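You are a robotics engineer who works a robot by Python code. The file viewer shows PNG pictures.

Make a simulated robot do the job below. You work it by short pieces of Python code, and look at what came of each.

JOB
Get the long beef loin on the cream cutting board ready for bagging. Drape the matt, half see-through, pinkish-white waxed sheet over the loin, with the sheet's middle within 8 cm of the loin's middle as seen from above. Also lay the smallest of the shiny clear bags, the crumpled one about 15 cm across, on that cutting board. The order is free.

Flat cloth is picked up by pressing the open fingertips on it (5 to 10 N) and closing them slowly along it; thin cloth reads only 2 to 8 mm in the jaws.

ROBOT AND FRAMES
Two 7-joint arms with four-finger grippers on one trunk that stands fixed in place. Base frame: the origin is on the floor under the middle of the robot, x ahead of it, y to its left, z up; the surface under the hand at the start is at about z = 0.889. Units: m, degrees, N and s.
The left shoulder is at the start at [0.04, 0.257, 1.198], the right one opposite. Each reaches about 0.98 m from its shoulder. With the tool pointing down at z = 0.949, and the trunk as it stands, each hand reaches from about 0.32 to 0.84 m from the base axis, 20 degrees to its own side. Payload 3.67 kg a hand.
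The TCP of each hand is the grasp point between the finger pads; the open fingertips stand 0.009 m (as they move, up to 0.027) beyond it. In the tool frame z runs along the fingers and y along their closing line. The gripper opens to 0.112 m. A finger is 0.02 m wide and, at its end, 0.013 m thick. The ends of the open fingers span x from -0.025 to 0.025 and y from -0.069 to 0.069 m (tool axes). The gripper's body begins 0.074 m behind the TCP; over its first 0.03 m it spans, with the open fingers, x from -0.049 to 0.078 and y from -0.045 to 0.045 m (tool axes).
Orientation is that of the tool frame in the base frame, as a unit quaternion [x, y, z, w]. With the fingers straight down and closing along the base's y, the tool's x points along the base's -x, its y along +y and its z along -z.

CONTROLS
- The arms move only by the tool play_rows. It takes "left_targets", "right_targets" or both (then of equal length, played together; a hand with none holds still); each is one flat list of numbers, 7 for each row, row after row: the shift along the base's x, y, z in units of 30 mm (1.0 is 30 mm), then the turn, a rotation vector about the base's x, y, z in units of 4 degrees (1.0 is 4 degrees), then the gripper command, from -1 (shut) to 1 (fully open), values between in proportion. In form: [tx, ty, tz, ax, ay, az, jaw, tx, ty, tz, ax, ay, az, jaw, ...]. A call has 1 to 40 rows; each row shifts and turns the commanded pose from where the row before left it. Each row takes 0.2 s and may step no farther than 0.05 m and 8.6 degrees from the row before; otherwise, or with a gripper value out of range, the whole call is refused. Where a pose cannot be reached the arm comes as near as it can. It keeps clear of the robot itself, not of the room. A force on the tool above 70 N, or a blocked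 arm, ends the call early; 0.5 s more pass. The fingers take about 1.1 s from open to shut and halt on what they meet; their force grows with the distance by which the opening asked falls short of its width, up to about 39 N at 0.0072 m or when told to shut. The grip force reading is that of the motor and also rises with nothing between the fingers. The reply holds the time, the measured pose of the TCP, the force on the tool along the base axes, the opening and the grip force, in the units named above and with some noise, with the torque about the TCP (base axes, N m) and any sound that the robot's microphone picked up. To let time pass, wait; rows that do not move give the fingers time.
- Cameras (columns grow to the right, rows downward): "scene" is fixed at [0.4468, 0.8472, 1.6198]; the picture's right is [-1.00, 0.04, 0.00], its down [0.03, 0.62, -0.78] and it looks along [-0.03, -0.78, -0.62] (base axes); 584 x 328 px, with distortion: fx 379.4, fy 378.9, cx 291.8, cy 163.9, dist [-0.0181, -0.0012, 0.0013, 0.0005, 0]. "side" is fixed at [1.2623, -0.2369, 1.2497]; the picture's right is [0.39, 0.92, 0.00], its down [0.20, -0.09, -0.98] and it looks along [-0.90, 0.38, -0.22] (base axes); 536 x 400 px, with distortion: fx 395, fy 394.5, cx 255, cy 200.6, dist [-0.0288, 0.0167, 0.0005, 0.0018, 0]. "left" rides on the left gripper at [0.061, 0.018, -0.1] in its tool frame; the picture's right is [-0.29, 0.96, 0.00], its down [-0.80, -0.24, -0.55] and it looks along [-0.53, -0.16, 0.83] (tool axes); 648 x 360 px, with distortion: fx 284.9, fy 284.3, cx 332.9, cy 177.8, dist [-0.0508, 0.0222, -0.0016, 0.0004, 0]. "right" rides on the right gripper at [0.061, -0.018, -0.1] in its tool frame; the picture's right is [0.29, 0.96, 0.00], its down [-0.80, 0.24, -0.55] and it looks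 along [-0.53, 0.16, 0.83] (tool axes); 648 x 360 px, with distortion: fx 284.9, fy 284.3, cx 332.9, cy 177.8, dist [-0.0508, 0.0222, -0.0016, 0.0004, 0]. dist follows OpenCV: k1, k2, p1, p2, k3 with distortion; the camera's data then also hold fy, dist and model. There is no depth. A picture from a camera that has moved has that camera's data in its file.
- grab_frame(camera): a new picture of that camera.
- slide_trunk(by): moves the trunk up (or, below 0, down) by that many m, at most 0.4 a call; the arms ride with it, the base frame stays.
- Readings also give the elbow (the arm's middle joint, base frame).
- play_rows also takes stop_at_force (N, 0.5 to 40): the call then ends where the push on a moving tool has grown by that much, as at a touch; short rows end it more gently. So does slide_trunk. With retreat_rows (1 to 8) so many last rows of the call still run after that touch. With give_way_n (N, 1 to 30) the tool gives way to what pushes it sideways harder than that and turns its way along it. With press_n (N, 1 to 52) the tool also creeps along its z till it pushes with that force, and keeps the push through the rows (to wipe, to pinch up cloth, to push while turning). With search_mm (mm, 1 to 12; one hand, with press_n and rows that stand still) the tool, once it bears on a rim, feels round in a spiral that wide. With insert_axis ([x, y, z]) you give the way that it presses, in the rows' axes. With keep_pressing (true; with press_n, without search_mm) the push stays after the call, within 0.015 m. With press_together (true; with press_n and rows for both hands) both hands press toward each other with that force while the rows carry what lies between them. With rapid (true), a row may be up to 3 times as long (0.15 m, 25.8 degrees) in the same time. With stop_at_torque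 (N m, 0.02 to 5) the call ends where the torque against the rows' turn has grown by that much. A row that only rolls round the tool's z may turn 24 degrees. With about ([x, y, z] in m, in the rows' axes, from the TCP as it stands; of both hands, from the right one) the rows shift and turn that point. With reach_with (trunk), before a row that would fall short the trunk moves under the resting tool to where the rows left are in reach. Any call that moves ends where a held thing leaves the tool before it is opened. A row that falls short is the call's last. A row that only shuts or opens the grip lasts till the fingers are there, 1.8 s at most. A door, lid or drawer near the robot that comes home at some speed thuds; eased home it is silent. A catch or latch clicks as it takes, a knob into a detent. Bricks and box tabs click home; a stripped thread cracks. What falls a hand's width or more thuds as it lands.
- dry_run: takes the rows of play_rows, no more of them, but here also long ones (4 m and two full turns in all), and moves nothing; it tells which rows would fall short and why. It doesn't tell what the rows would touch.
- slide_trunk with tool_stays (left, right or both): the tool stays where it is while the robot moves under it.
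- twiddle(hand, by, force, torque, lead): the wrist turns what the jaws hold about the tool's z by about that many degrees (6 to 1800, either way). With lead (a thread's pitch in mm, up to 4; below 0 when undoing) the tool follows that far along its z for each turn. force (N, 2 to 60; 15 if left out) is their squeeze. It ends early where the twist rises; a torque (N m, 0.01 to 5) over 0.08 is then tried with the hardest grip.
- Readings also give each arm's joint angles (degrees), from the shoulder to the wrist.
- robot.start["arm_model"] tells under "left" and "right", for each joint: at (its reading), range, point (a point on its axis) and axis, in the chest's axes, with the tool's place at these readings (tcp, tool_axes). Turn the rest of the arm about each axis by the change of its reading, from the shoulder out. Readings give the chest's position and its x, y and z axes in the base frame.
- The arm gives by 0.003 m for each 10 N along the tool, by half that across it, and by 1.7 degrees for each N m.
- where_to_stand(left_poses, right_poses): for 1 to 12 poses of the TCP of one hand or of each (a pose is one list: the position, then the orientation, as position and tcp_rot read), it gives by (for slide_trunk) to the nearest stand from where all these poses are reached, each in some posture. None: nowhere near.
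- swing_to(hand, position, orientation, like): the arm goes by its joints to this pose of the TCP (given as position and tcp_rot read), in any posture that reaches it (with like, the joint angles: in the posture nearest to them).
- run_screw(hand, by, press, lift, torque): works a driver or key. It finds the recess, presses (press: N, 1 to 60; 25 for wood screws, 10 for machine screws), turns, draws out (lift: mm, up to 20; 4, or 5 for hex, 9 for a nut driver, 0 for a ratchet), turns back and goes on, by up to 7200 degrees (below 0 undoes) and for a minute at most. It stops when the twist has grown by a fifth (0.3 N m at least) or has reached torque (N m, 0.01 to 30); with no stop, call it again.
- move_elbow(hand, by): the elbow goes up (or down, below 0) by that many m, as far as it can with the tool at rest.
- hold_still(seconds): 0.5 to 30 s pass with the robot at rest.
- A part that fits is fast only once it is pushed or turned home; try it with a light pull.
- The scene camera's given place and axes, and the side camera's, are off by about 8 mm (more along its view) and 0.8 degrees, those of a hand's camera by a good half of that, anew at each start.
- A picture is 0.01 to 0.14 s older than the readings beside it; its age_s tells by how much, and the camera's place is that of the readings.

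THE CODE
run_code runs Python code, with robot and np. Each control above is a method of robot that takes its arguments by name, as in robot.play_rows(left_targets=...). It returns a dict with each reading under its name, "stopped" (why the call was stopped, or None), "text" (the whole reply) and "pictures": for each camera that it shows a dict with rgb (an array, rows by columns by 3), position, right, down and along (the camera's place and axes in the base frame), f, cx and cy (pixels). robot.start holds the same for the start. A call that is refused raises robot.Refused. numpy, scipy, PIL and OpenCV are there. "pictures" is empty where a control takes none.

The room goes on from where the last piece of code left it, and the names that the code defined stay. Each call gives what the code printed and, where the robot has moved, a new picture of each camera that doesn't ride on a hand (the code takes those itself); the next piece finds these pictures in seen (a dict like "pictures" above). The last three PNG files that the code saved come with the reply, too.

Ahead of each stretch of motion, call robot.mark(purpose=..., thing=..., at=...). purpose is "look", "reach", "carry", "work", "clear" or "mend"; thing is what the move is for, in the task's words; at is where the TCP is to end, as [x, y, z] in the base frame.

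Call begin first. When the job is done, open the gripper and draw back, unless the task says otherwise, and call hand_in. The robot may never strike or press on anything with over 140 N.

Request:
begin()

```text
The code runs in /workdir/runs/start0.
t: 0.0
left_position: [0.4518, 0.2346, 1.3343]
left_tcp_rot: [-0.001, 1.0, 0.0, 0.0]
left_ft_force: [-0.5, 0.1, 0.2]
left_torque: [-0.04, -0.02, 0.0]
left_finger_gap: 0.1121
left_grasp_force: 0.2
left_joint angles: [-14.0, 139.7, 45.2, 98.1, 141.3, -99.4, 39.5]
left_elbow: [0.1309, 0.4673, 1.4701]
right_position: [0.503, -0.0708, 1.2845]
right_tcp_rot: [0.0, 1.0, 0.0, 0.0]
right_ft_force: [-0.7, -0.1, -1.0]
right_torque: [-0.01, 0.06, 0.0]
right_finger_gap: 0.1118
right_grasp_force: 0.0
right_joint angles: [111.8, 27.7, -74.0, 88.9, -69.4, 115.2, -111.4]
right_elbow: [0.3365, -0.3936, 1.3268]
trunk travel left (down, up): [-0.319, 0.195]
chest position: [0.0051, 0.0008, 1.1971]
chest axes: [[1.0, 0.0004, -0.0042], [-0.0004, 1.0, -0.0006], [0.0042, 0.0006, 1.0]]
at 0 s; pictures: scene, side
```

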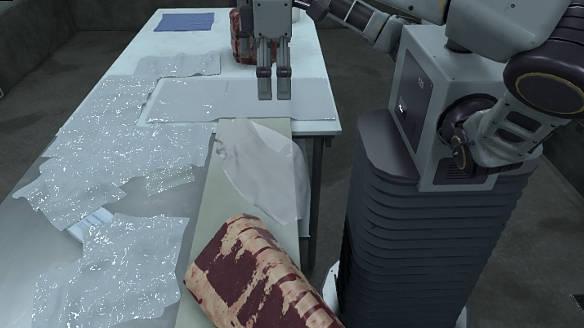

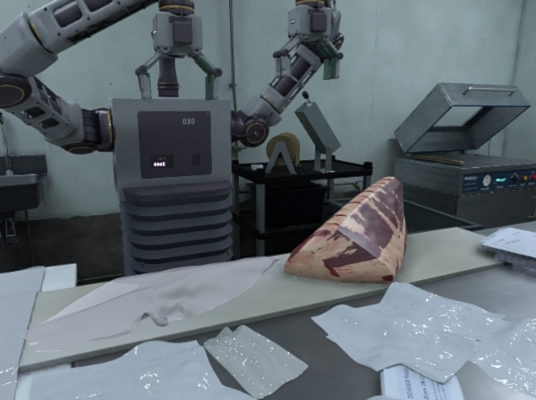

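```python
import cv2
from PIL import Image
print(robot.start.keys())
P={}
for c in ['scene','side','left','right']:
    r=robot.grab_frame(camera=c)
    P[c]=r['pictures'][c]
    print(c,{k:v for k,v in P[c].items() if k!='rgb'})
def save(p,name,s=2,crop=None):
    im=p['rgb'] if isinstance(p,dict) else p
    if crop: im=im[crop[1]:crop[3],crop[0]:crop[2]]
    im=cv2.resize(np.ascontiguousarray(im),None,fx=s,fy=s,interpolation=cv2.INTER_CUBIC)
    Image.fromarray(im).save(name)
P0=dict(P)
save(P['scene'],'a.png',3);save(P['left'],'b.png',2);save(P['right'],'c.png',2)
print(robot.start['arm_model'])
```

```text
dict_keys(['stopped', 'text', 't', 'left_position', 'left_tcp_rot', 'left_ft_force', 'left_torque', 'left_finger_gap', 'left_grasp_force', 'left_joint angles', 'left_elbow', 'right_position', 'right_tcp_rot', 'right_ft_force', 'right_torque', 'right_finger_gap', 'right_grasp_force', 'right_joint angles', 'right_elbow', 'trunk travel left (down, up)', 'chest position', 'chest axes', 'pictures', 'arm_model'])
scene {'position': array([0.4468, 0.8472, 1.6198]), 'right': array([-0.9992,  0.0411,  0.    ]), 'down': array([ 0.0256,  0.6225, -0.7822]), 'along': array([-0.0321, -0.7815, -0.623 ]), 'f': 379.4, 'cx': 291.8, 'cy': 163.9, 'fy': 378.9, 'dist': array([-0.0181, -0.0012,  0.0013,  0.0005,  0.    ]), 'model': 'radial', 'age_s': 0.09}
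side {'position': array([ 1.2623, -0.2369,  1.2497]), 'right': array([0.3921, 0.9199, 0.    ]), 'down': array([ 0.2041, -0.087 , -0.9751]), 'along': array([-0.897 ,  0.3823, -0.2218]), 'f': 395.0, 'cx': 255.0, 'cy': 200.6, 'fy': 394.5, 'dist': array([-0.0288,  0.0167,  0.0005,  0.0018,  0.    ]), 'model': 'radial', 'age_s': 0.095}
left {'position': array([0.3904, 0.2559, 1.4322]), 'right': array([ 0.2858,  0.9583, -0.0015]), 'down': array([ 0.7986, -0.2373,  0.5531]), 'along': array([ 0.5296, -0.1592, -0.8332]), 'f': 284.9, 'cx': 332.9, 'cy': 177.8, 'fy': 284.3, 'dist': array([-0.0508,  0.0222, -0.0016,  0.0004,  0.    ]), 'model': 'radial', 'age_s': 0.02}
right {'position': array([ 0.4417, -0.0897,  1.3847]), 'right': array([-2.915e-01,  9.566e-01,  2.000e-04]), 'down': array([0.7975, 0.2428, 0.5523]), 'along': array([ 0.5283,  0.1612, -0.8337]), 'f': 284.9, 'cx': 332.9, 'cy': 177.8, 'fy': 284.3, 'dist': array([-0.0508,  0.0222, -0.0016,  0.0004,  0.    ]), 'model': 'radial', 'age_s': 0.05}
{'left': {'at': [-14.05, 139.66, 45.19, 98.13, 141.29, -99.44, 39.54], 'range': [[-66.0, 170.0], [-23.0, 147.0], [-147.0, 147.0], [2.0, 144.0], [-164.0, 164.0], [-115.0, 115.0], [-172.0, 172.0]], 'point': [[0.035, 0.1803, 0.0012], [0.035, 0.2558, 0.0012], [0.0542, 0.324, 0.0793], [0.1246, 0.4656, 0.2705], [0.2313, 0.4037, 0.3172], [0.4378, 0.2333, 0.3634], [0.4383, 0.2334, 0.3084]], 'axis': [[0.0, -1.0, -0.0006], [0.9711, 0.0002, -0.2387], [-0.182, -0.6468, -0.7406], [0.5801, 0.5376, -0.612], [-0.7602, 0.6271, -0.1699], [-0.6356, -0.772, -0.0055], [-0.008, -0.0005, 1.0]], 'slides': [False, False, False, False, False, False, False], 'tcp': [0.4396, 0.2334, 0.1419], 'tool_axes': [[-1.0, -0.0013, -0.008], [-0.0013, 1.0, 0.0005], [0.008, 0.0005, -1.0]]}, 'right': {'at': [111.8, 27.7, -74.05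, 88.95, -69.41, 115.2, -111.4], 'range': [[-66.0, 170.0], [-23.0, 147.0], [-147.0, 147.0], [2.0, 144.0], [-164.0, 164.0], [-115.0, 115.0], [-172.0, 172.0]], 'point': [[0.035, -0.1818, 0.001], [0.035, -0.2573, 0.0009], [0.1216, -0.3063, 0.0359], [0.3335, -0.3932, 0.1312], [0.4016, -0.3011, 0.1966], [0.4902, -0.0722, 0.3131], [0.4906, -0.0722, 0.2581]], 'axis': [[0.0, -1.0, -0.0006], [0.3752, 0.0006, -0.9269], [0.8207, -0.4651, 0.3319], [-0.4792, -0.2439, 0.8432], [0.3262, 0.8423, 0.429], [-0.9313, 0.3642, -0.0069], [0.0077, 0.0009, -1.0]], 'slides': [False, False, False, False, False, False, False], 'tcp': [0.4919, -0.072, 0.0916], 'tool_axes': [[-1.0, -0.0007, -0.0077], [-0.0007, 1.0, 0.0009], [0.0077, 0.0009, -1.0]]}}
at 0 s; pictures: a.png, b.png, c.png
```

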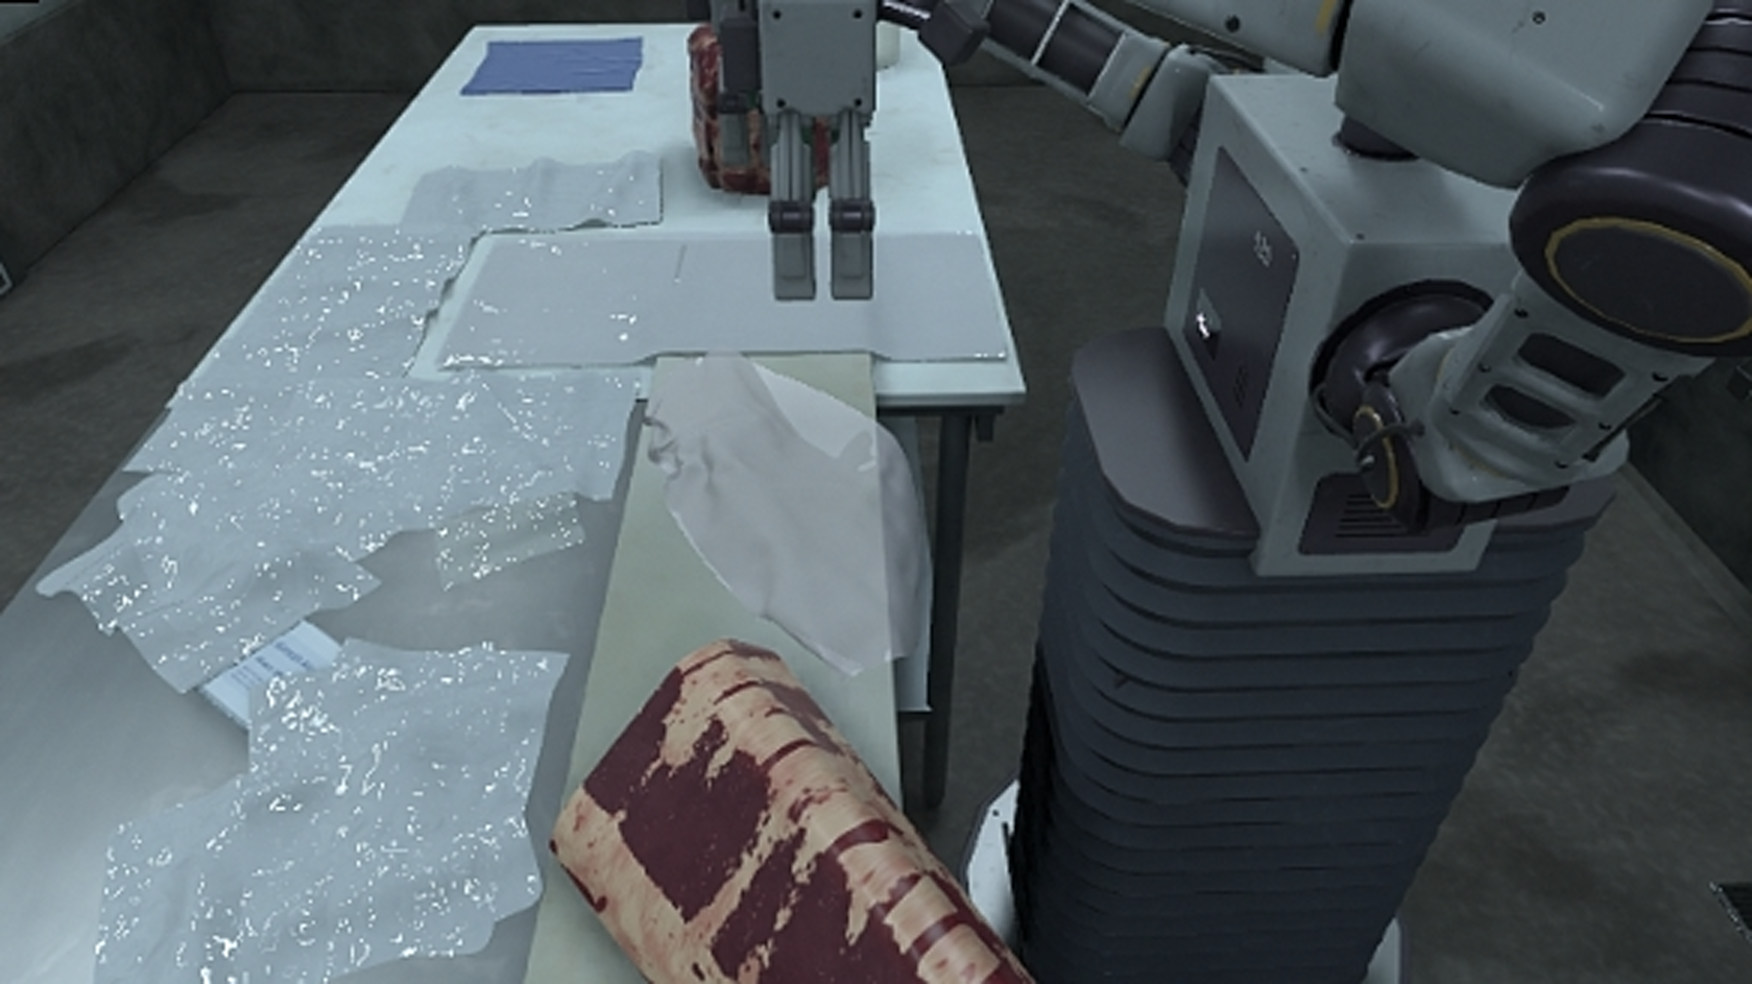

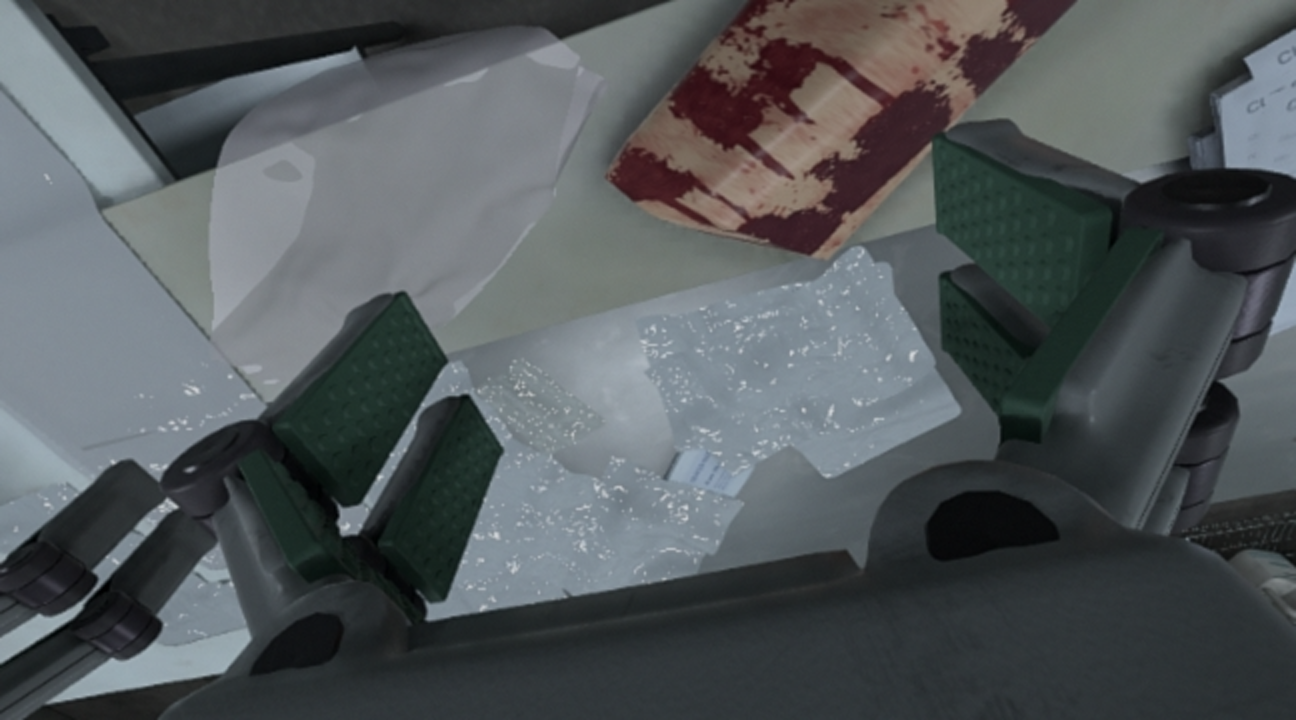

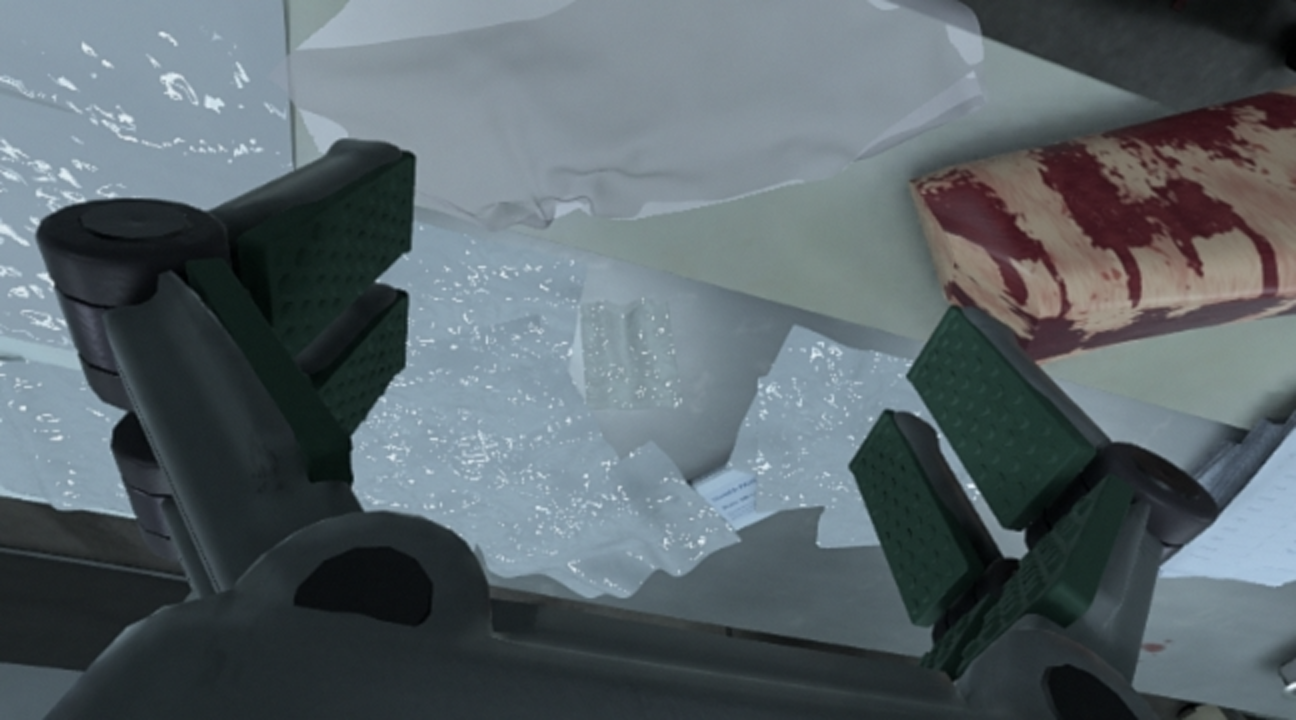

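```python
def K(p): return np.array([[p['f'],0,p['cx']],[0,p['fy'],p['cy']],[0,0,1.]])
def Rm(p): return np.array([p['right'],p['down'],p['along']])
def ray(p,u,v):
    x=cv2.undistortPoints(np.array([[[u,v]]],float),K(p),np.array(p['dist']))[0,0]
    d=Rm(p).T@np.array([x[0],x[1],1]); return np.array(p['position']),d/np.linalg.norm(d)
def onz(p,u,v,z):
    o,d=ray(p,u,v); return o+d*(z-o[2])/d[2]
def proj(p,X):
    X=np.atleast_2d(X).astype(float)
    c=(X-p['position'])@Rm(p).T
    x=c[:,0]/c[:,2];y=c[:,1]/c[:,2]
    k1,k2,p1,p2,k3=p['dist'];r2=x*x+y*y
    s=1+k1*r2+k2*r2*r2
    xd=x*s+2*p1*x*y+p2*(r2+2*x*x); yd=y*s+p1*(r2+2*y*y)+2*p2*x*y
    uv=np.stack([p['f']*xd+p['cx'],p['fy']*yd+p['cy']],1)
    uv[(c[:,2]<=0)|(r2>3)]=-1e4
    return uv
def tri(obs):
    A=np.zeros((3,3));b=np.zeros(3)
    rs=[ray(*o) for o in obs]
    for o,d in rs:
        M=np.eye(3)-np.outer(d,d);A+=M;b+=M@o
    X=np.linalg.solve(A,b)
    return X,[round(float(np.linalg.norm(np.cross(X-o,d))),4) for o,d in rs]
def ortho(p,z,xr=(0.2,1.0),yr=(-0.4,0.8),s=1200,grid=True):
    # image: up=+x, left=+y
    W=int((yr[1]-yr[0])*s);H=int((xr[1]-xr[0])*s)
    yy,xx=np.meshgrid(yr[1]-np.arange(W)/s,xr[1]-np.arange(H)/s)
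    uv=proj(p,np.stack([xx.ravel(),yy.ravel(),np.full(xx.size,z)],1)).astype(np.float32)
    im=cv2.remap(np.ascontiguousarray(p['rgb']),uv[:,0].reshape(H,W),uv[:,1].reshape(H,W),cv2.INTER_CUBIC)
    if grid:
        ov=im.copy()
        for x in np.arange(np.ceil(xr[0]*10)/10,xr[1],0.1):
            r=int((xr[1]-x)*s);cv2.line(ov,(0,r),(W,r),(255,255,0),1);cv2.putText(im,'%.1f'%x,(2,r-3),0,0.5,(255,255,0),1);cv2.putText(ov,'%.1f'%x,(2,r-3),0,0.5,(255,255,0),1)
        for y in np.arange(np.ceil(yr[0]*10)/10,yr[1],0.1):
            c=int((yr[1]-y)*s);cv2.line(ov,(c,0),(c,H),(255,255,0),1);cv2.putText(im,'%.1f'%y,(c+2,14),0,0.5,(255,255,0),1);cv2.putText(ov,'%.1f'%y,(c+2,14),0,0.5,(255,255,0),1)
        im=cv2.addWeighted(im,0.7,ov,0.3,0)
    return im
save(P['side'],'a.png',3)
save(ortho(P['scene'],0.889),'b.png',1);save(ortho(P['left'],0.889),'c.png',1)
```

```text
at 0 s; pictures: a.png, b.png, c.png
```

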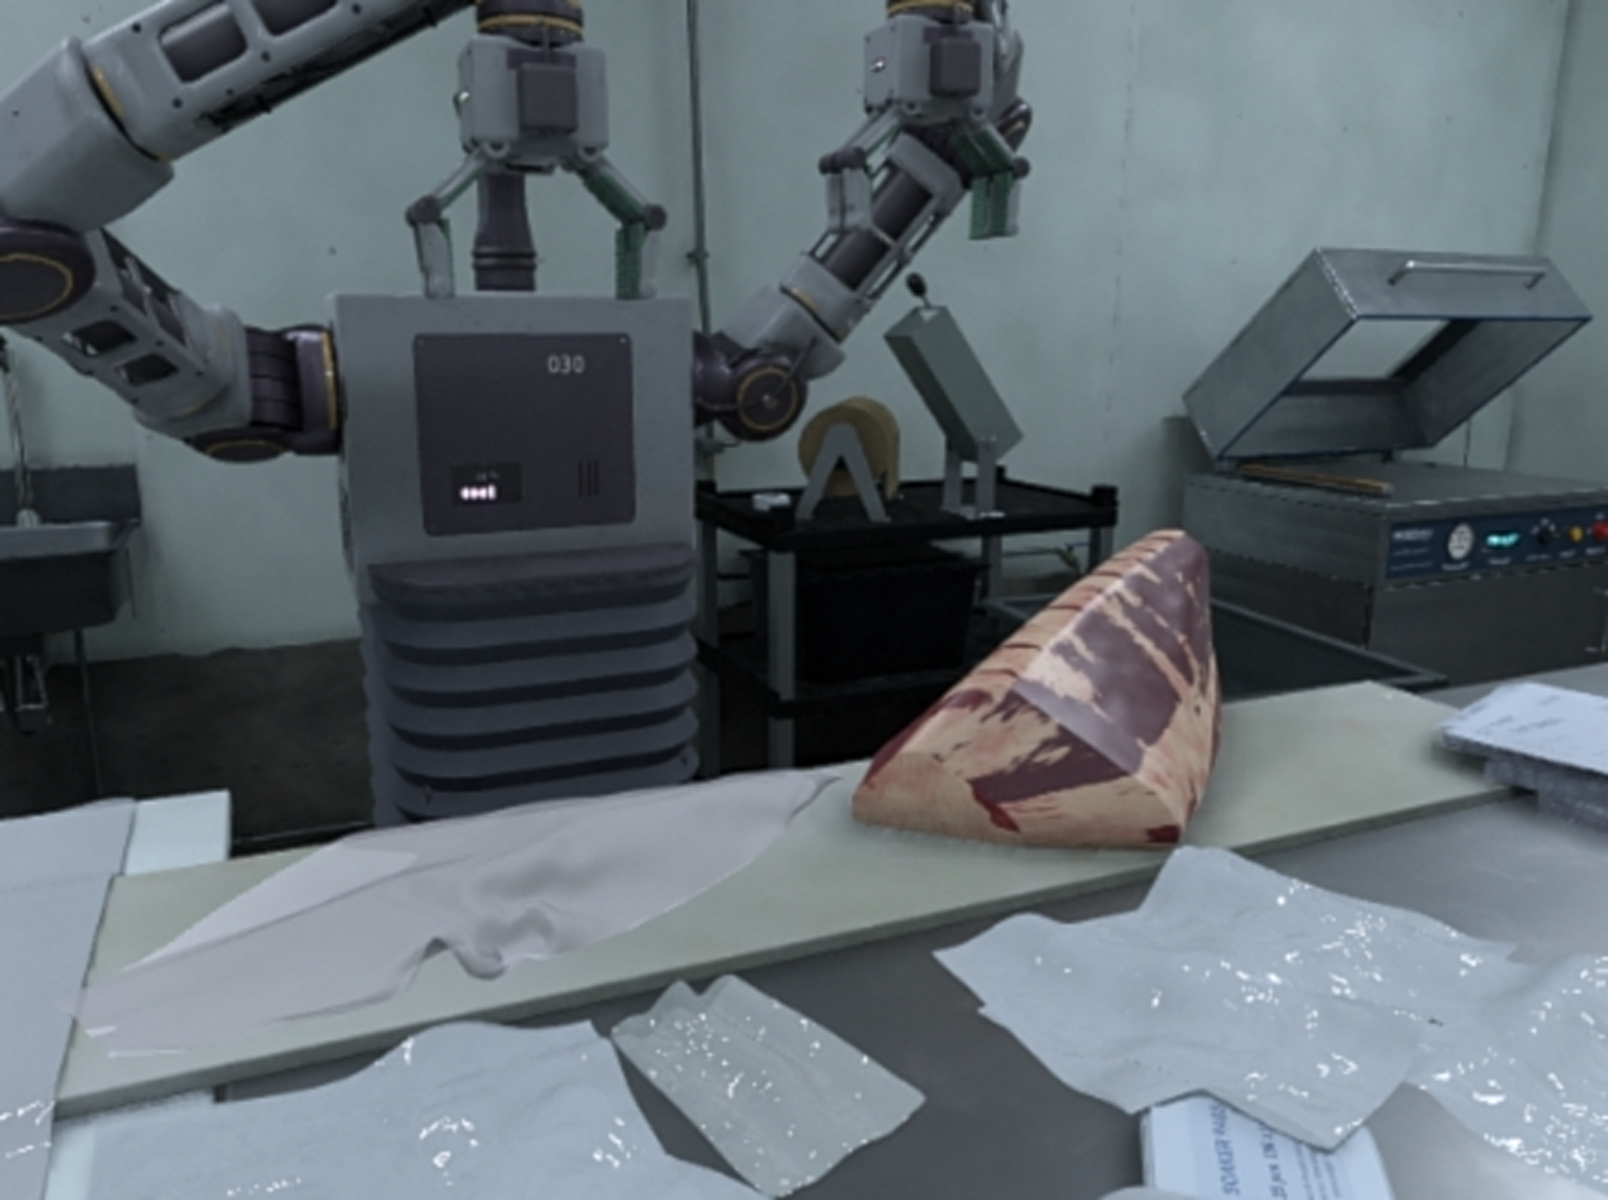

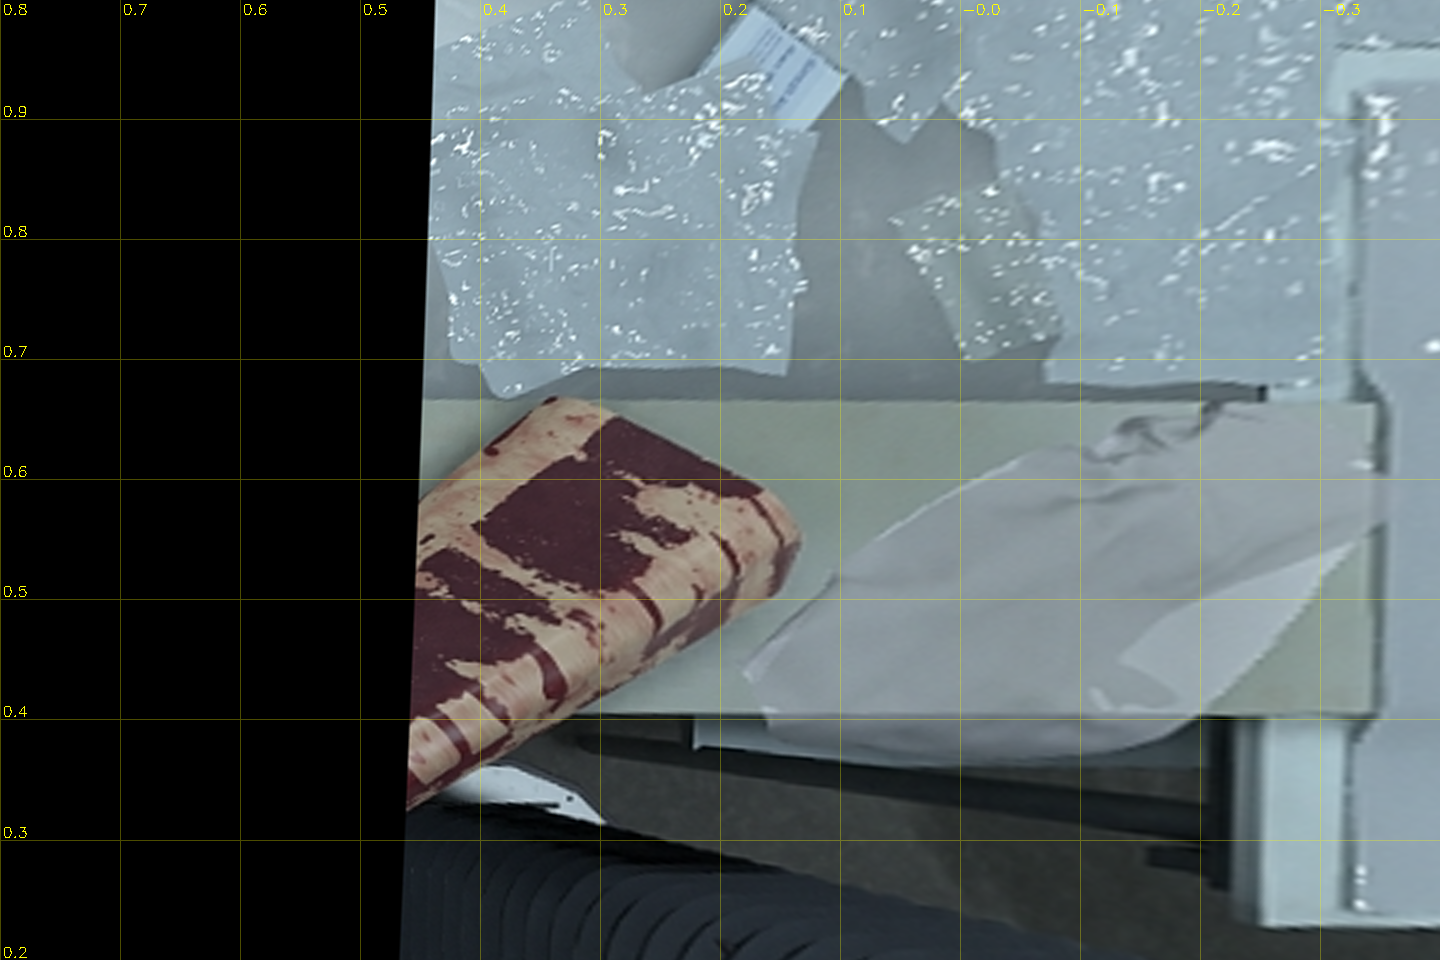

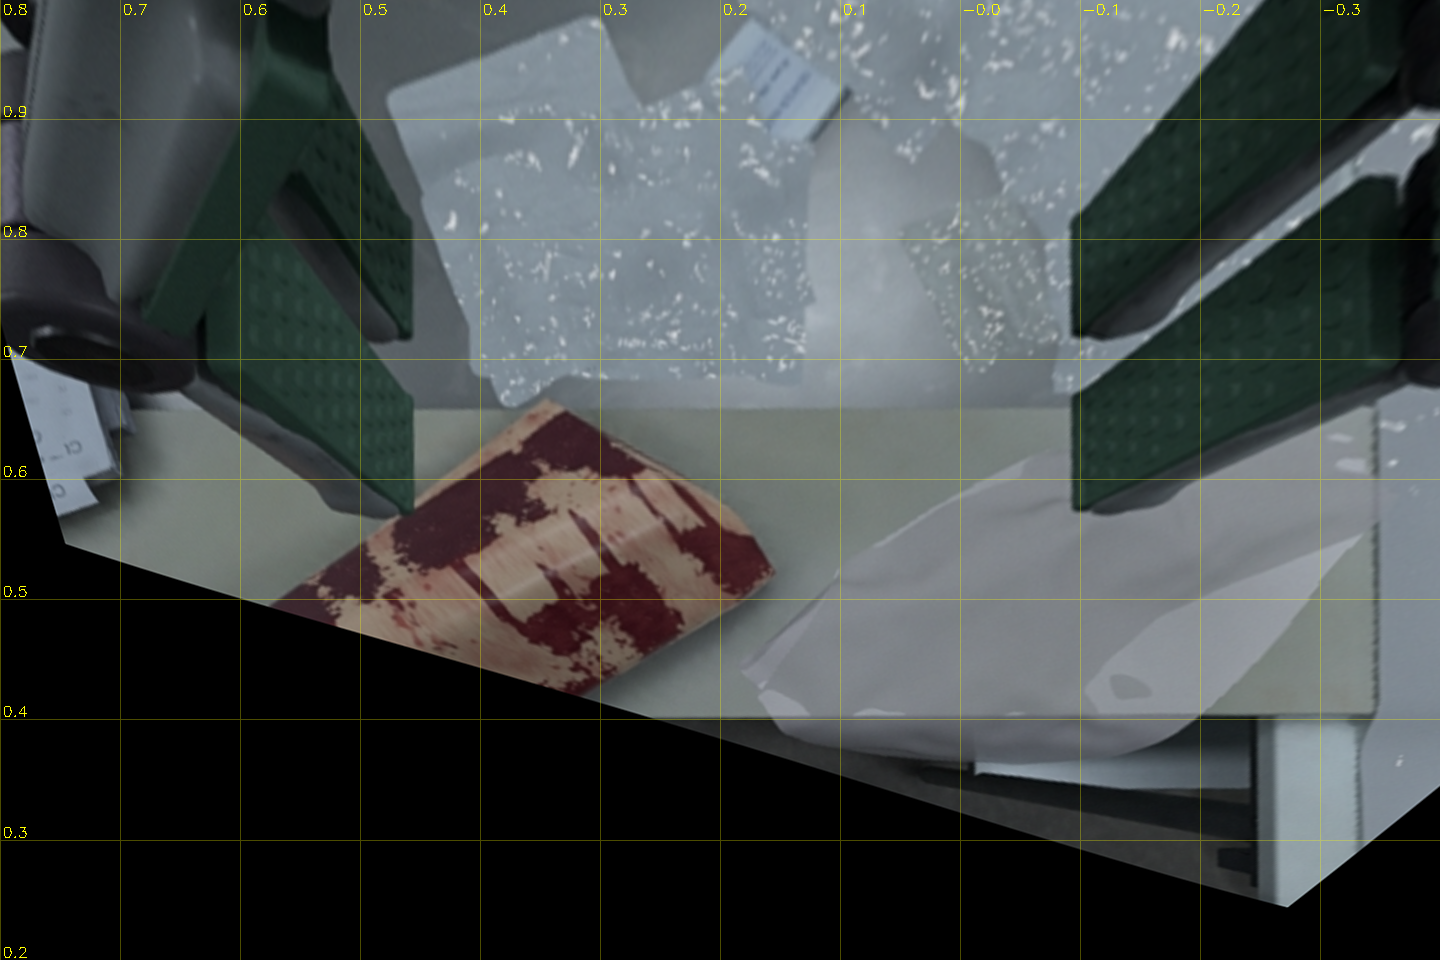

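```python
save(ortho(P['right'],0.889),'a.png',1);save(ortho(P['side'],0.889,yr=(-0.4,1.0),s=1000),'b.png',1)
save(P['side'],'c.png',8,(270,165,430,300))
```

```text
at 0 s; pictures: a.png, b.png, c.png
```

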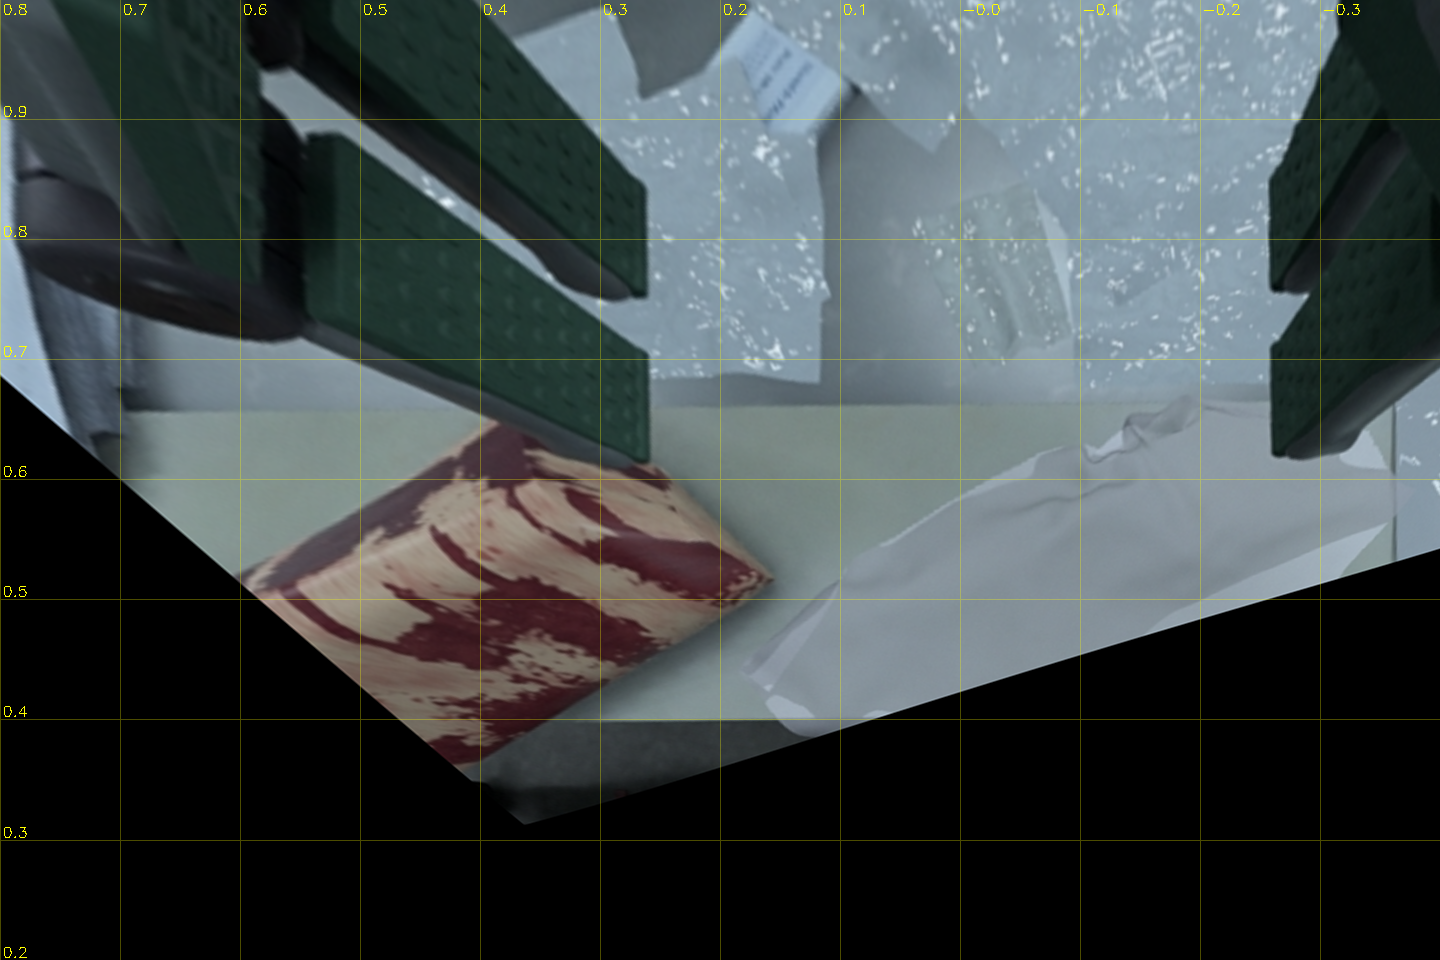

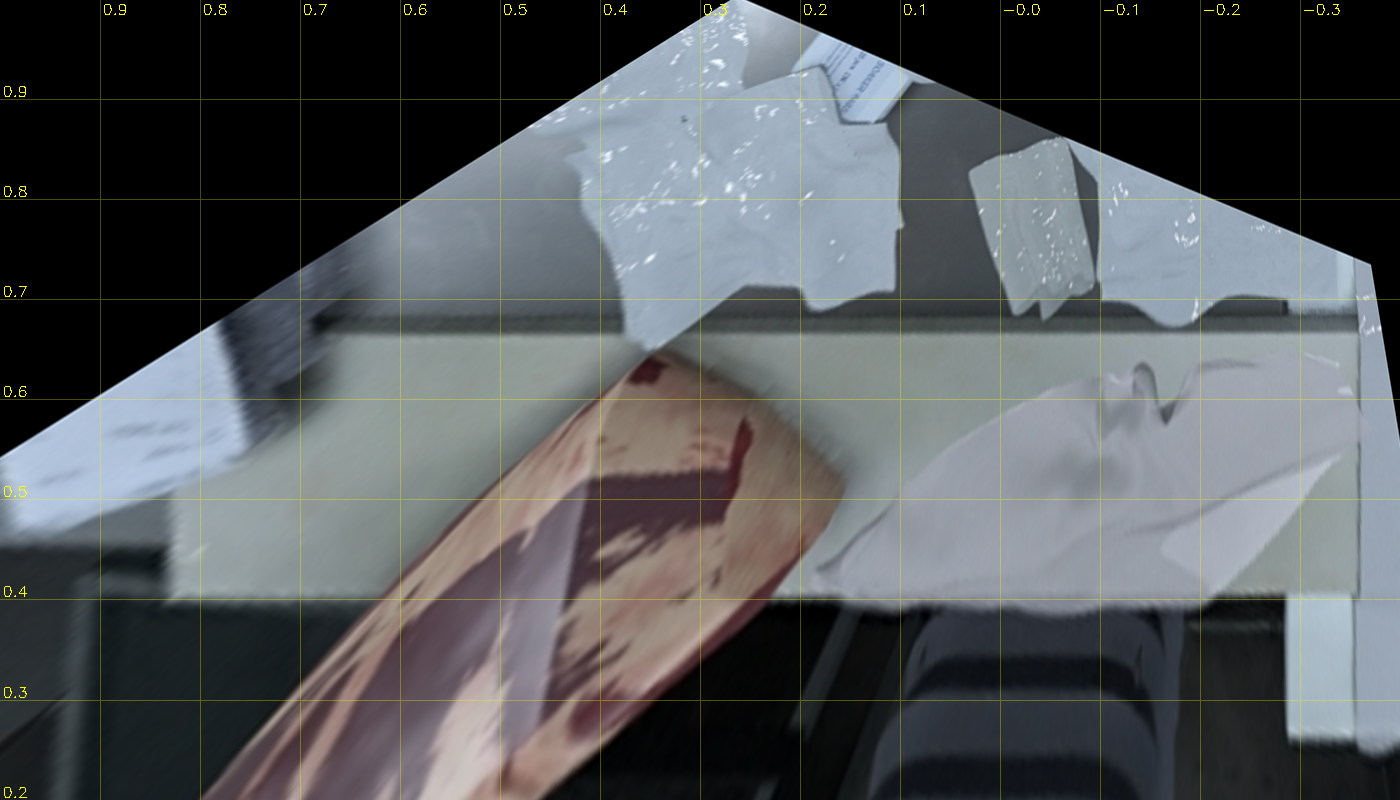

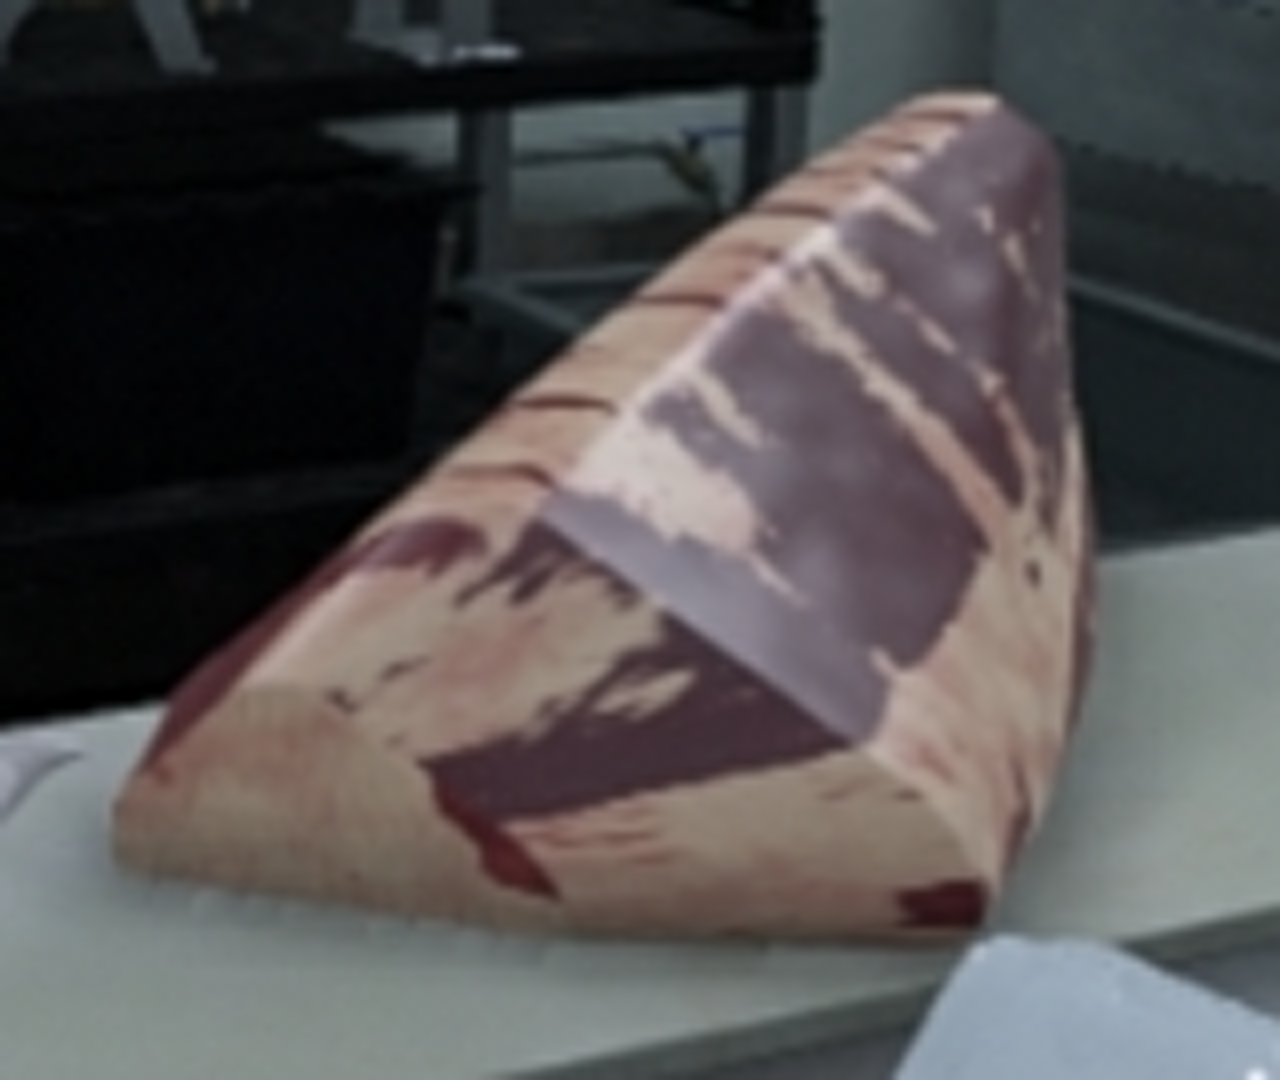

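```python
def sd(u,v): return (P0['side'],270+u/8-0.5,165+v/8-0.5)
def sc(u,v): return (P0['scene'],u/3-0.33,v/3-0.33)
def lf(u,v): return (P0['left'],u/2-.25,v/2-.25)
def rt(u,v): return (P0['right'],u/2-.25,v/2-.25)
pts=[]
for o in [[sd(550,480),sc(715,700),lf(748,220),rt(1062,300)],[sd(612,410),sc(765,762),lf(793,182),rt(1136,303)],[sd(722,303),sc(840,850),lf(890,105),rt(1272,293)]]:
    X,e=tri(o);print(X,e);pts.append(X)
for o in [[sd(775,255),sc(885,900)],[sd(832,212),sc(918,948)]]:
    X,e=tri(o);print(X,e);pts.append(X)
pts=np.array(pts)
c=np.polyfit(pts[:,1],pts[:,0],1);print(c)
for uv in [(995,97),(920,97),(1055,150),(1065,300),(1095,560)]:
    o,d=ray(*sd(*uv)); t=(c[0]*o[1]+c[1]-o[0])/(d[0]-c[0]*d[1]); print(uv,o+d*t,d)
# bag corners
def s3(u,v): return (P0['side'],u/3-.33,v/3-.33)
print(tri([s3(925,1100),sc(445,590),lf(605,418),rt(684,407)]))
print(tri([s3(730,977),sc(584,542),lf(526,358),rt(668,298)]))
print(tri([s3(612,1033),sc(577,493),rt(582,303)]))
print(tri([s3(780,1197),rt(587,407)]))
print('board corner',tri([s3(112,877),sc(870,355),lf(103,210)]))
print('ruck',tri([s3(440,938),sc(665,425),rt(520,203)]))
save(P['right'],'a.png',8,(250,80,400,230))
save(P['scene'],'b.png',8,(200,105,330,240))
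save(P['side'],'c.png',5,(10,240,330,400))
```

```text
[0.54971653 0.27609219 0.99106582] [0.0091, 0.0154, 0.0135, 0.0038]
[0.52237235 0.32310688 0.99657772] [0.0147, 0.0315, 0.0217, 0.0097]
[0.47848441 0.39976215 1.01006022] [0.0188, 0.0393, 0.0284, 0.0135]
[0.41885949 0.46425996 1.01677431] [0.0117, 0.0117]
[0.40219323 0.50114935 1.02609551] [0.0114, 0.0114]
[-0.67559424  0.73974868]
(995, 97) [0.30030373 0.65045693 1.04723394] [-0.72640602  0.67004565 -0.15288268]
(920, 97) [0.36342162 0.5570312  1.06275291] [-0.74056211  0.6540989  -0.15402076]
(1055, 150) [0.23706977 0.74405448 1.00872307] [-0.71233679  0.6815737  -0.16743237]
(1065, 300) [0.21233047 0.78067305 0.93421869] [-0.70194486  0.68028657 -0.21091134]
(1095, 560) [0.14768523 0.87635953 0.78217178] [-0.67829583  0.6774711  -0.28451305]
(array([0.81898501, 0.04516282, 0.87644425]), [0.0066, 0.0048, 0.006, 0.005])
(array([ 0.69402634, -0.01015972,  0.88615842]), [0.0077, 0.0059, 0.0049, 0.0027])
(array([ 0.71916793, -0.09104364,  0.88697837]), [0.0038, 0.0041, 0.0017])
(array([ 0.85393779, -0.05714047,  0.8803196 ]), [0.0007, 0.0007])
board corner (array([ 0.40514265, -0.35435374,  0.88250204]), [0.0072, 0.0026, 0.0047])
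ruck (array([ 0.62980672, -0.16488295,  0.91447905]), [0.0036, 0.0033, 0.0035])
at 0 s; pictures: a.png, b.png, c.png
```

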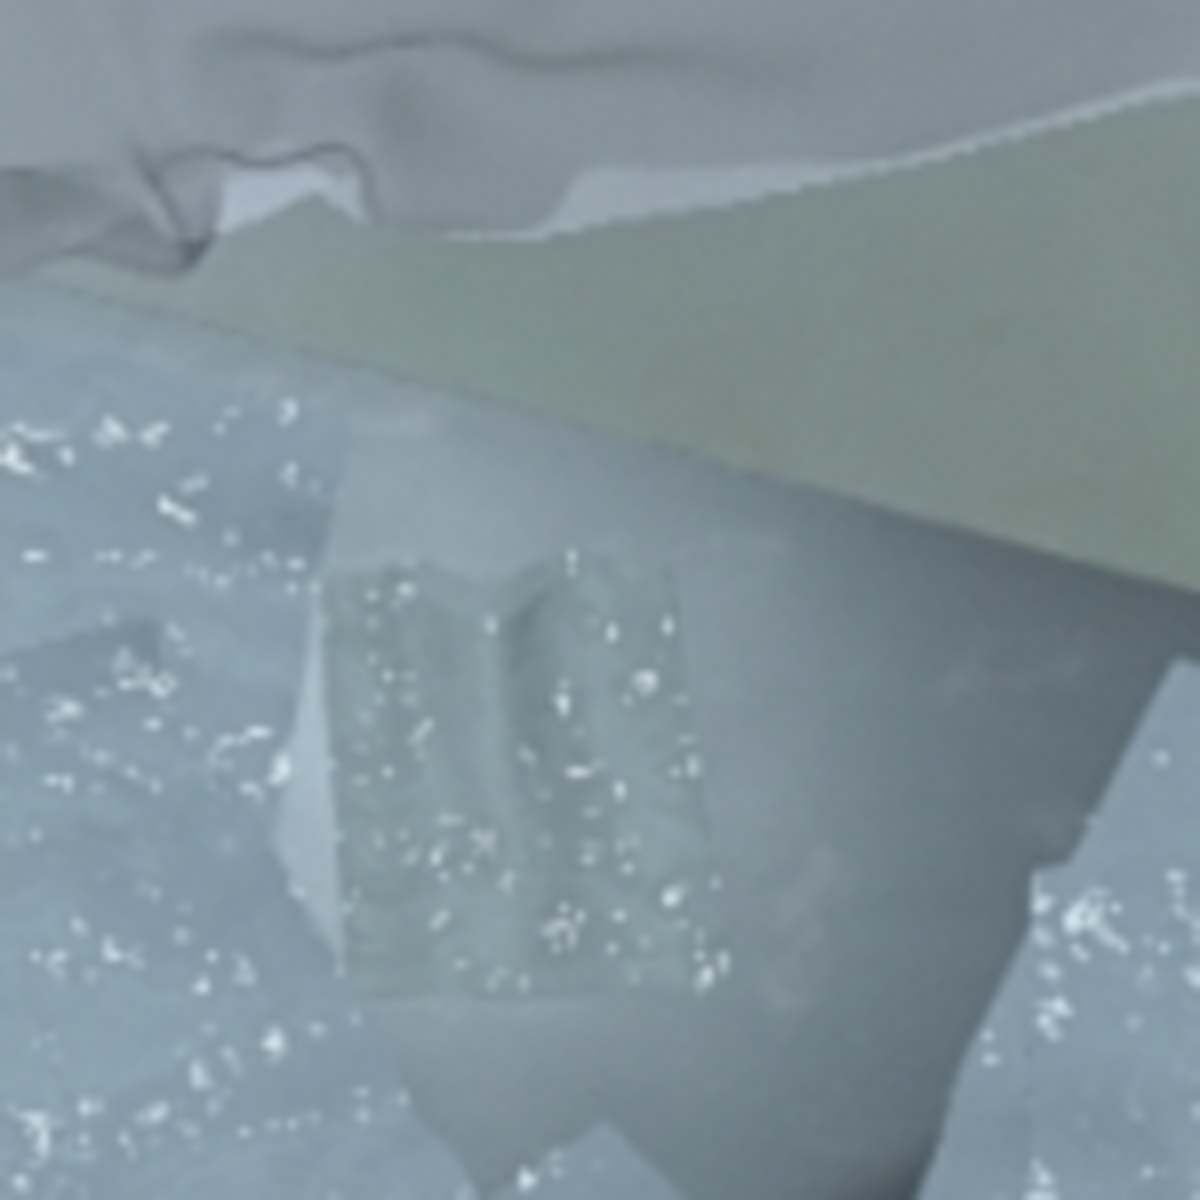

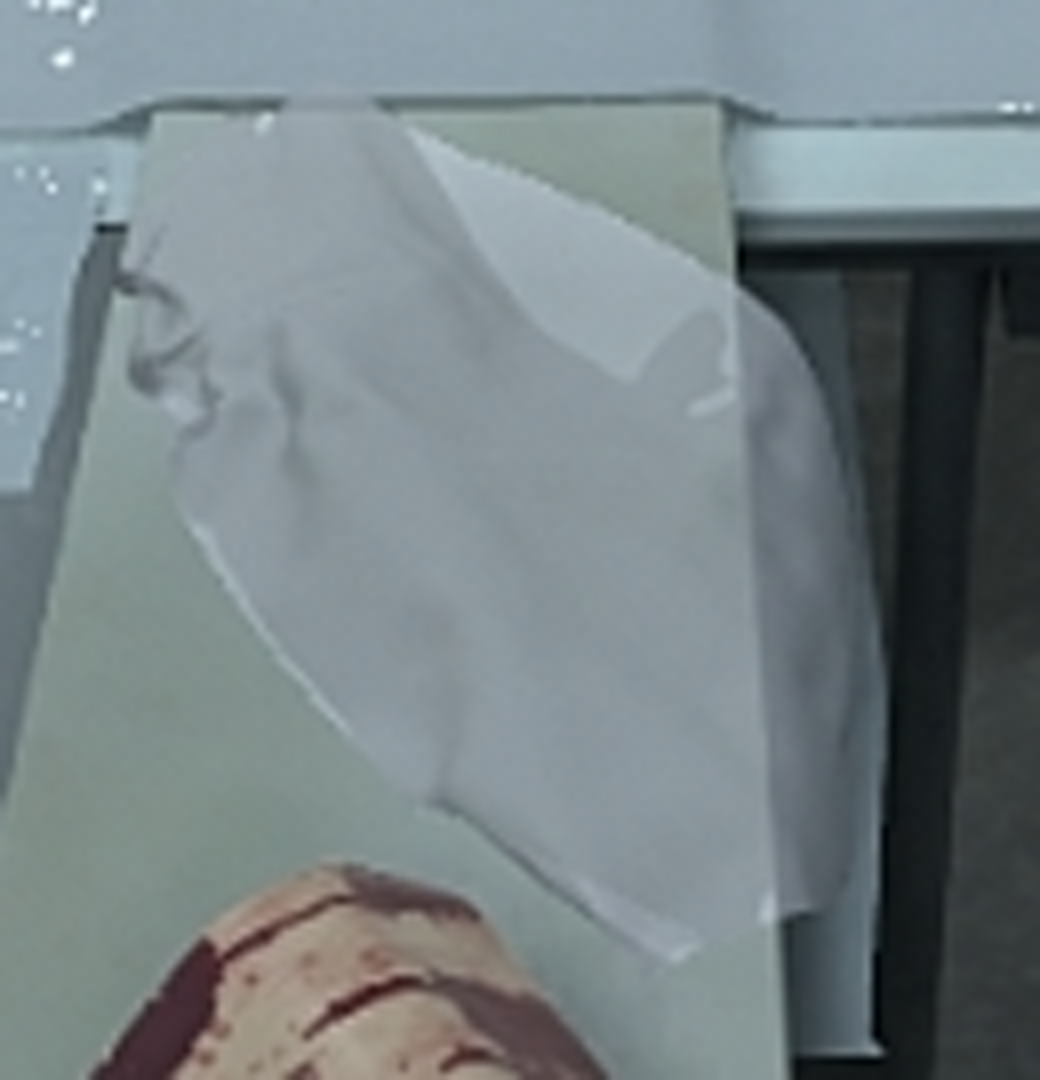

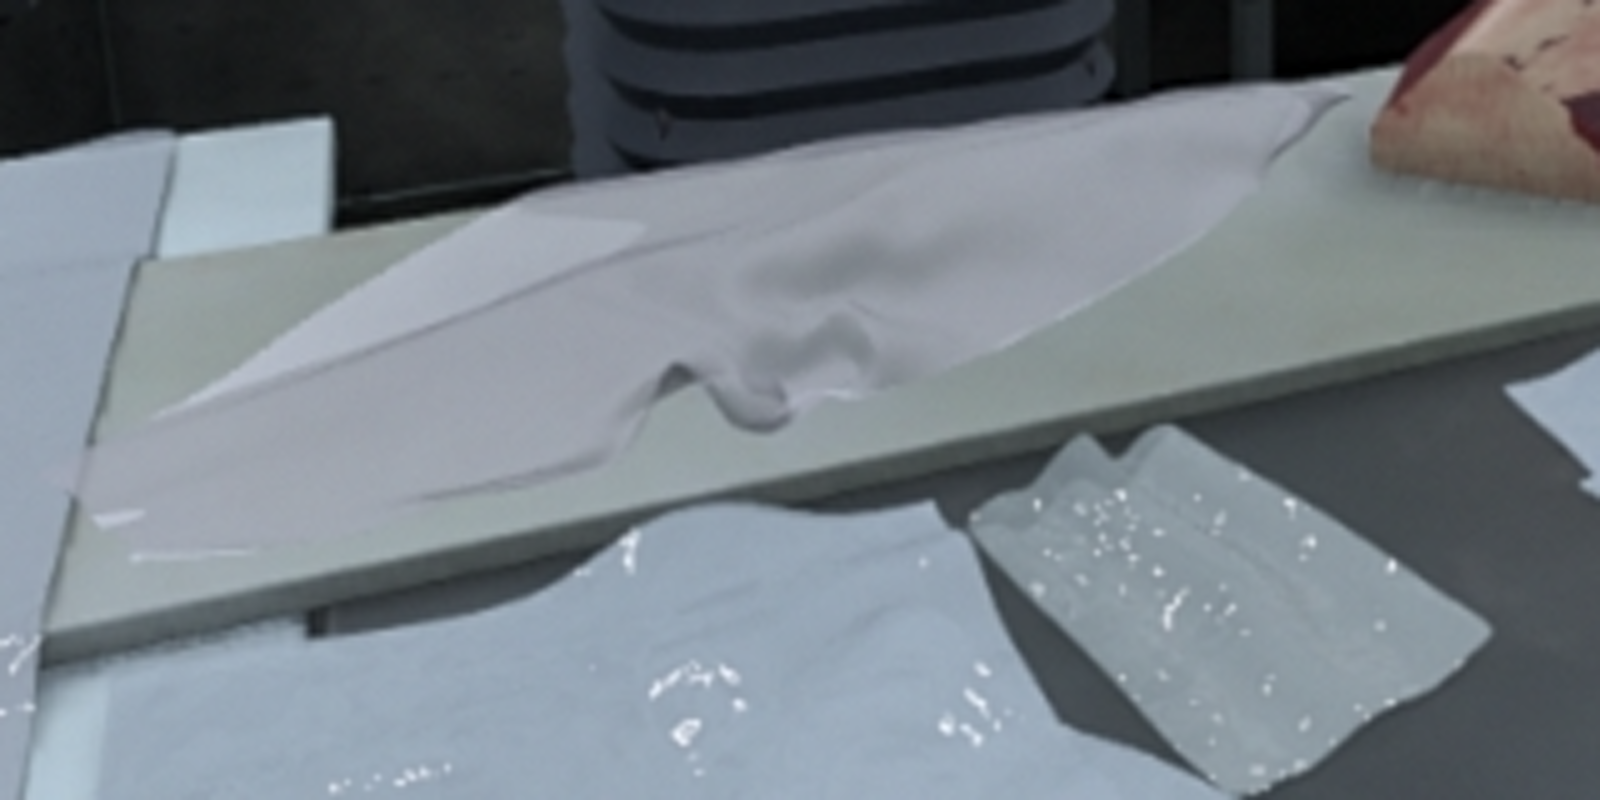

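```python
save(P['scene'],'a.png',8,(180,205,350,328))
save(P['left'],'b.png',6,(295,0,545,135))
save(P['right'],'c.png',7,(448,35,648,190))
```

```text
at 0 s; pictures: a.png, b.png, c.png
```

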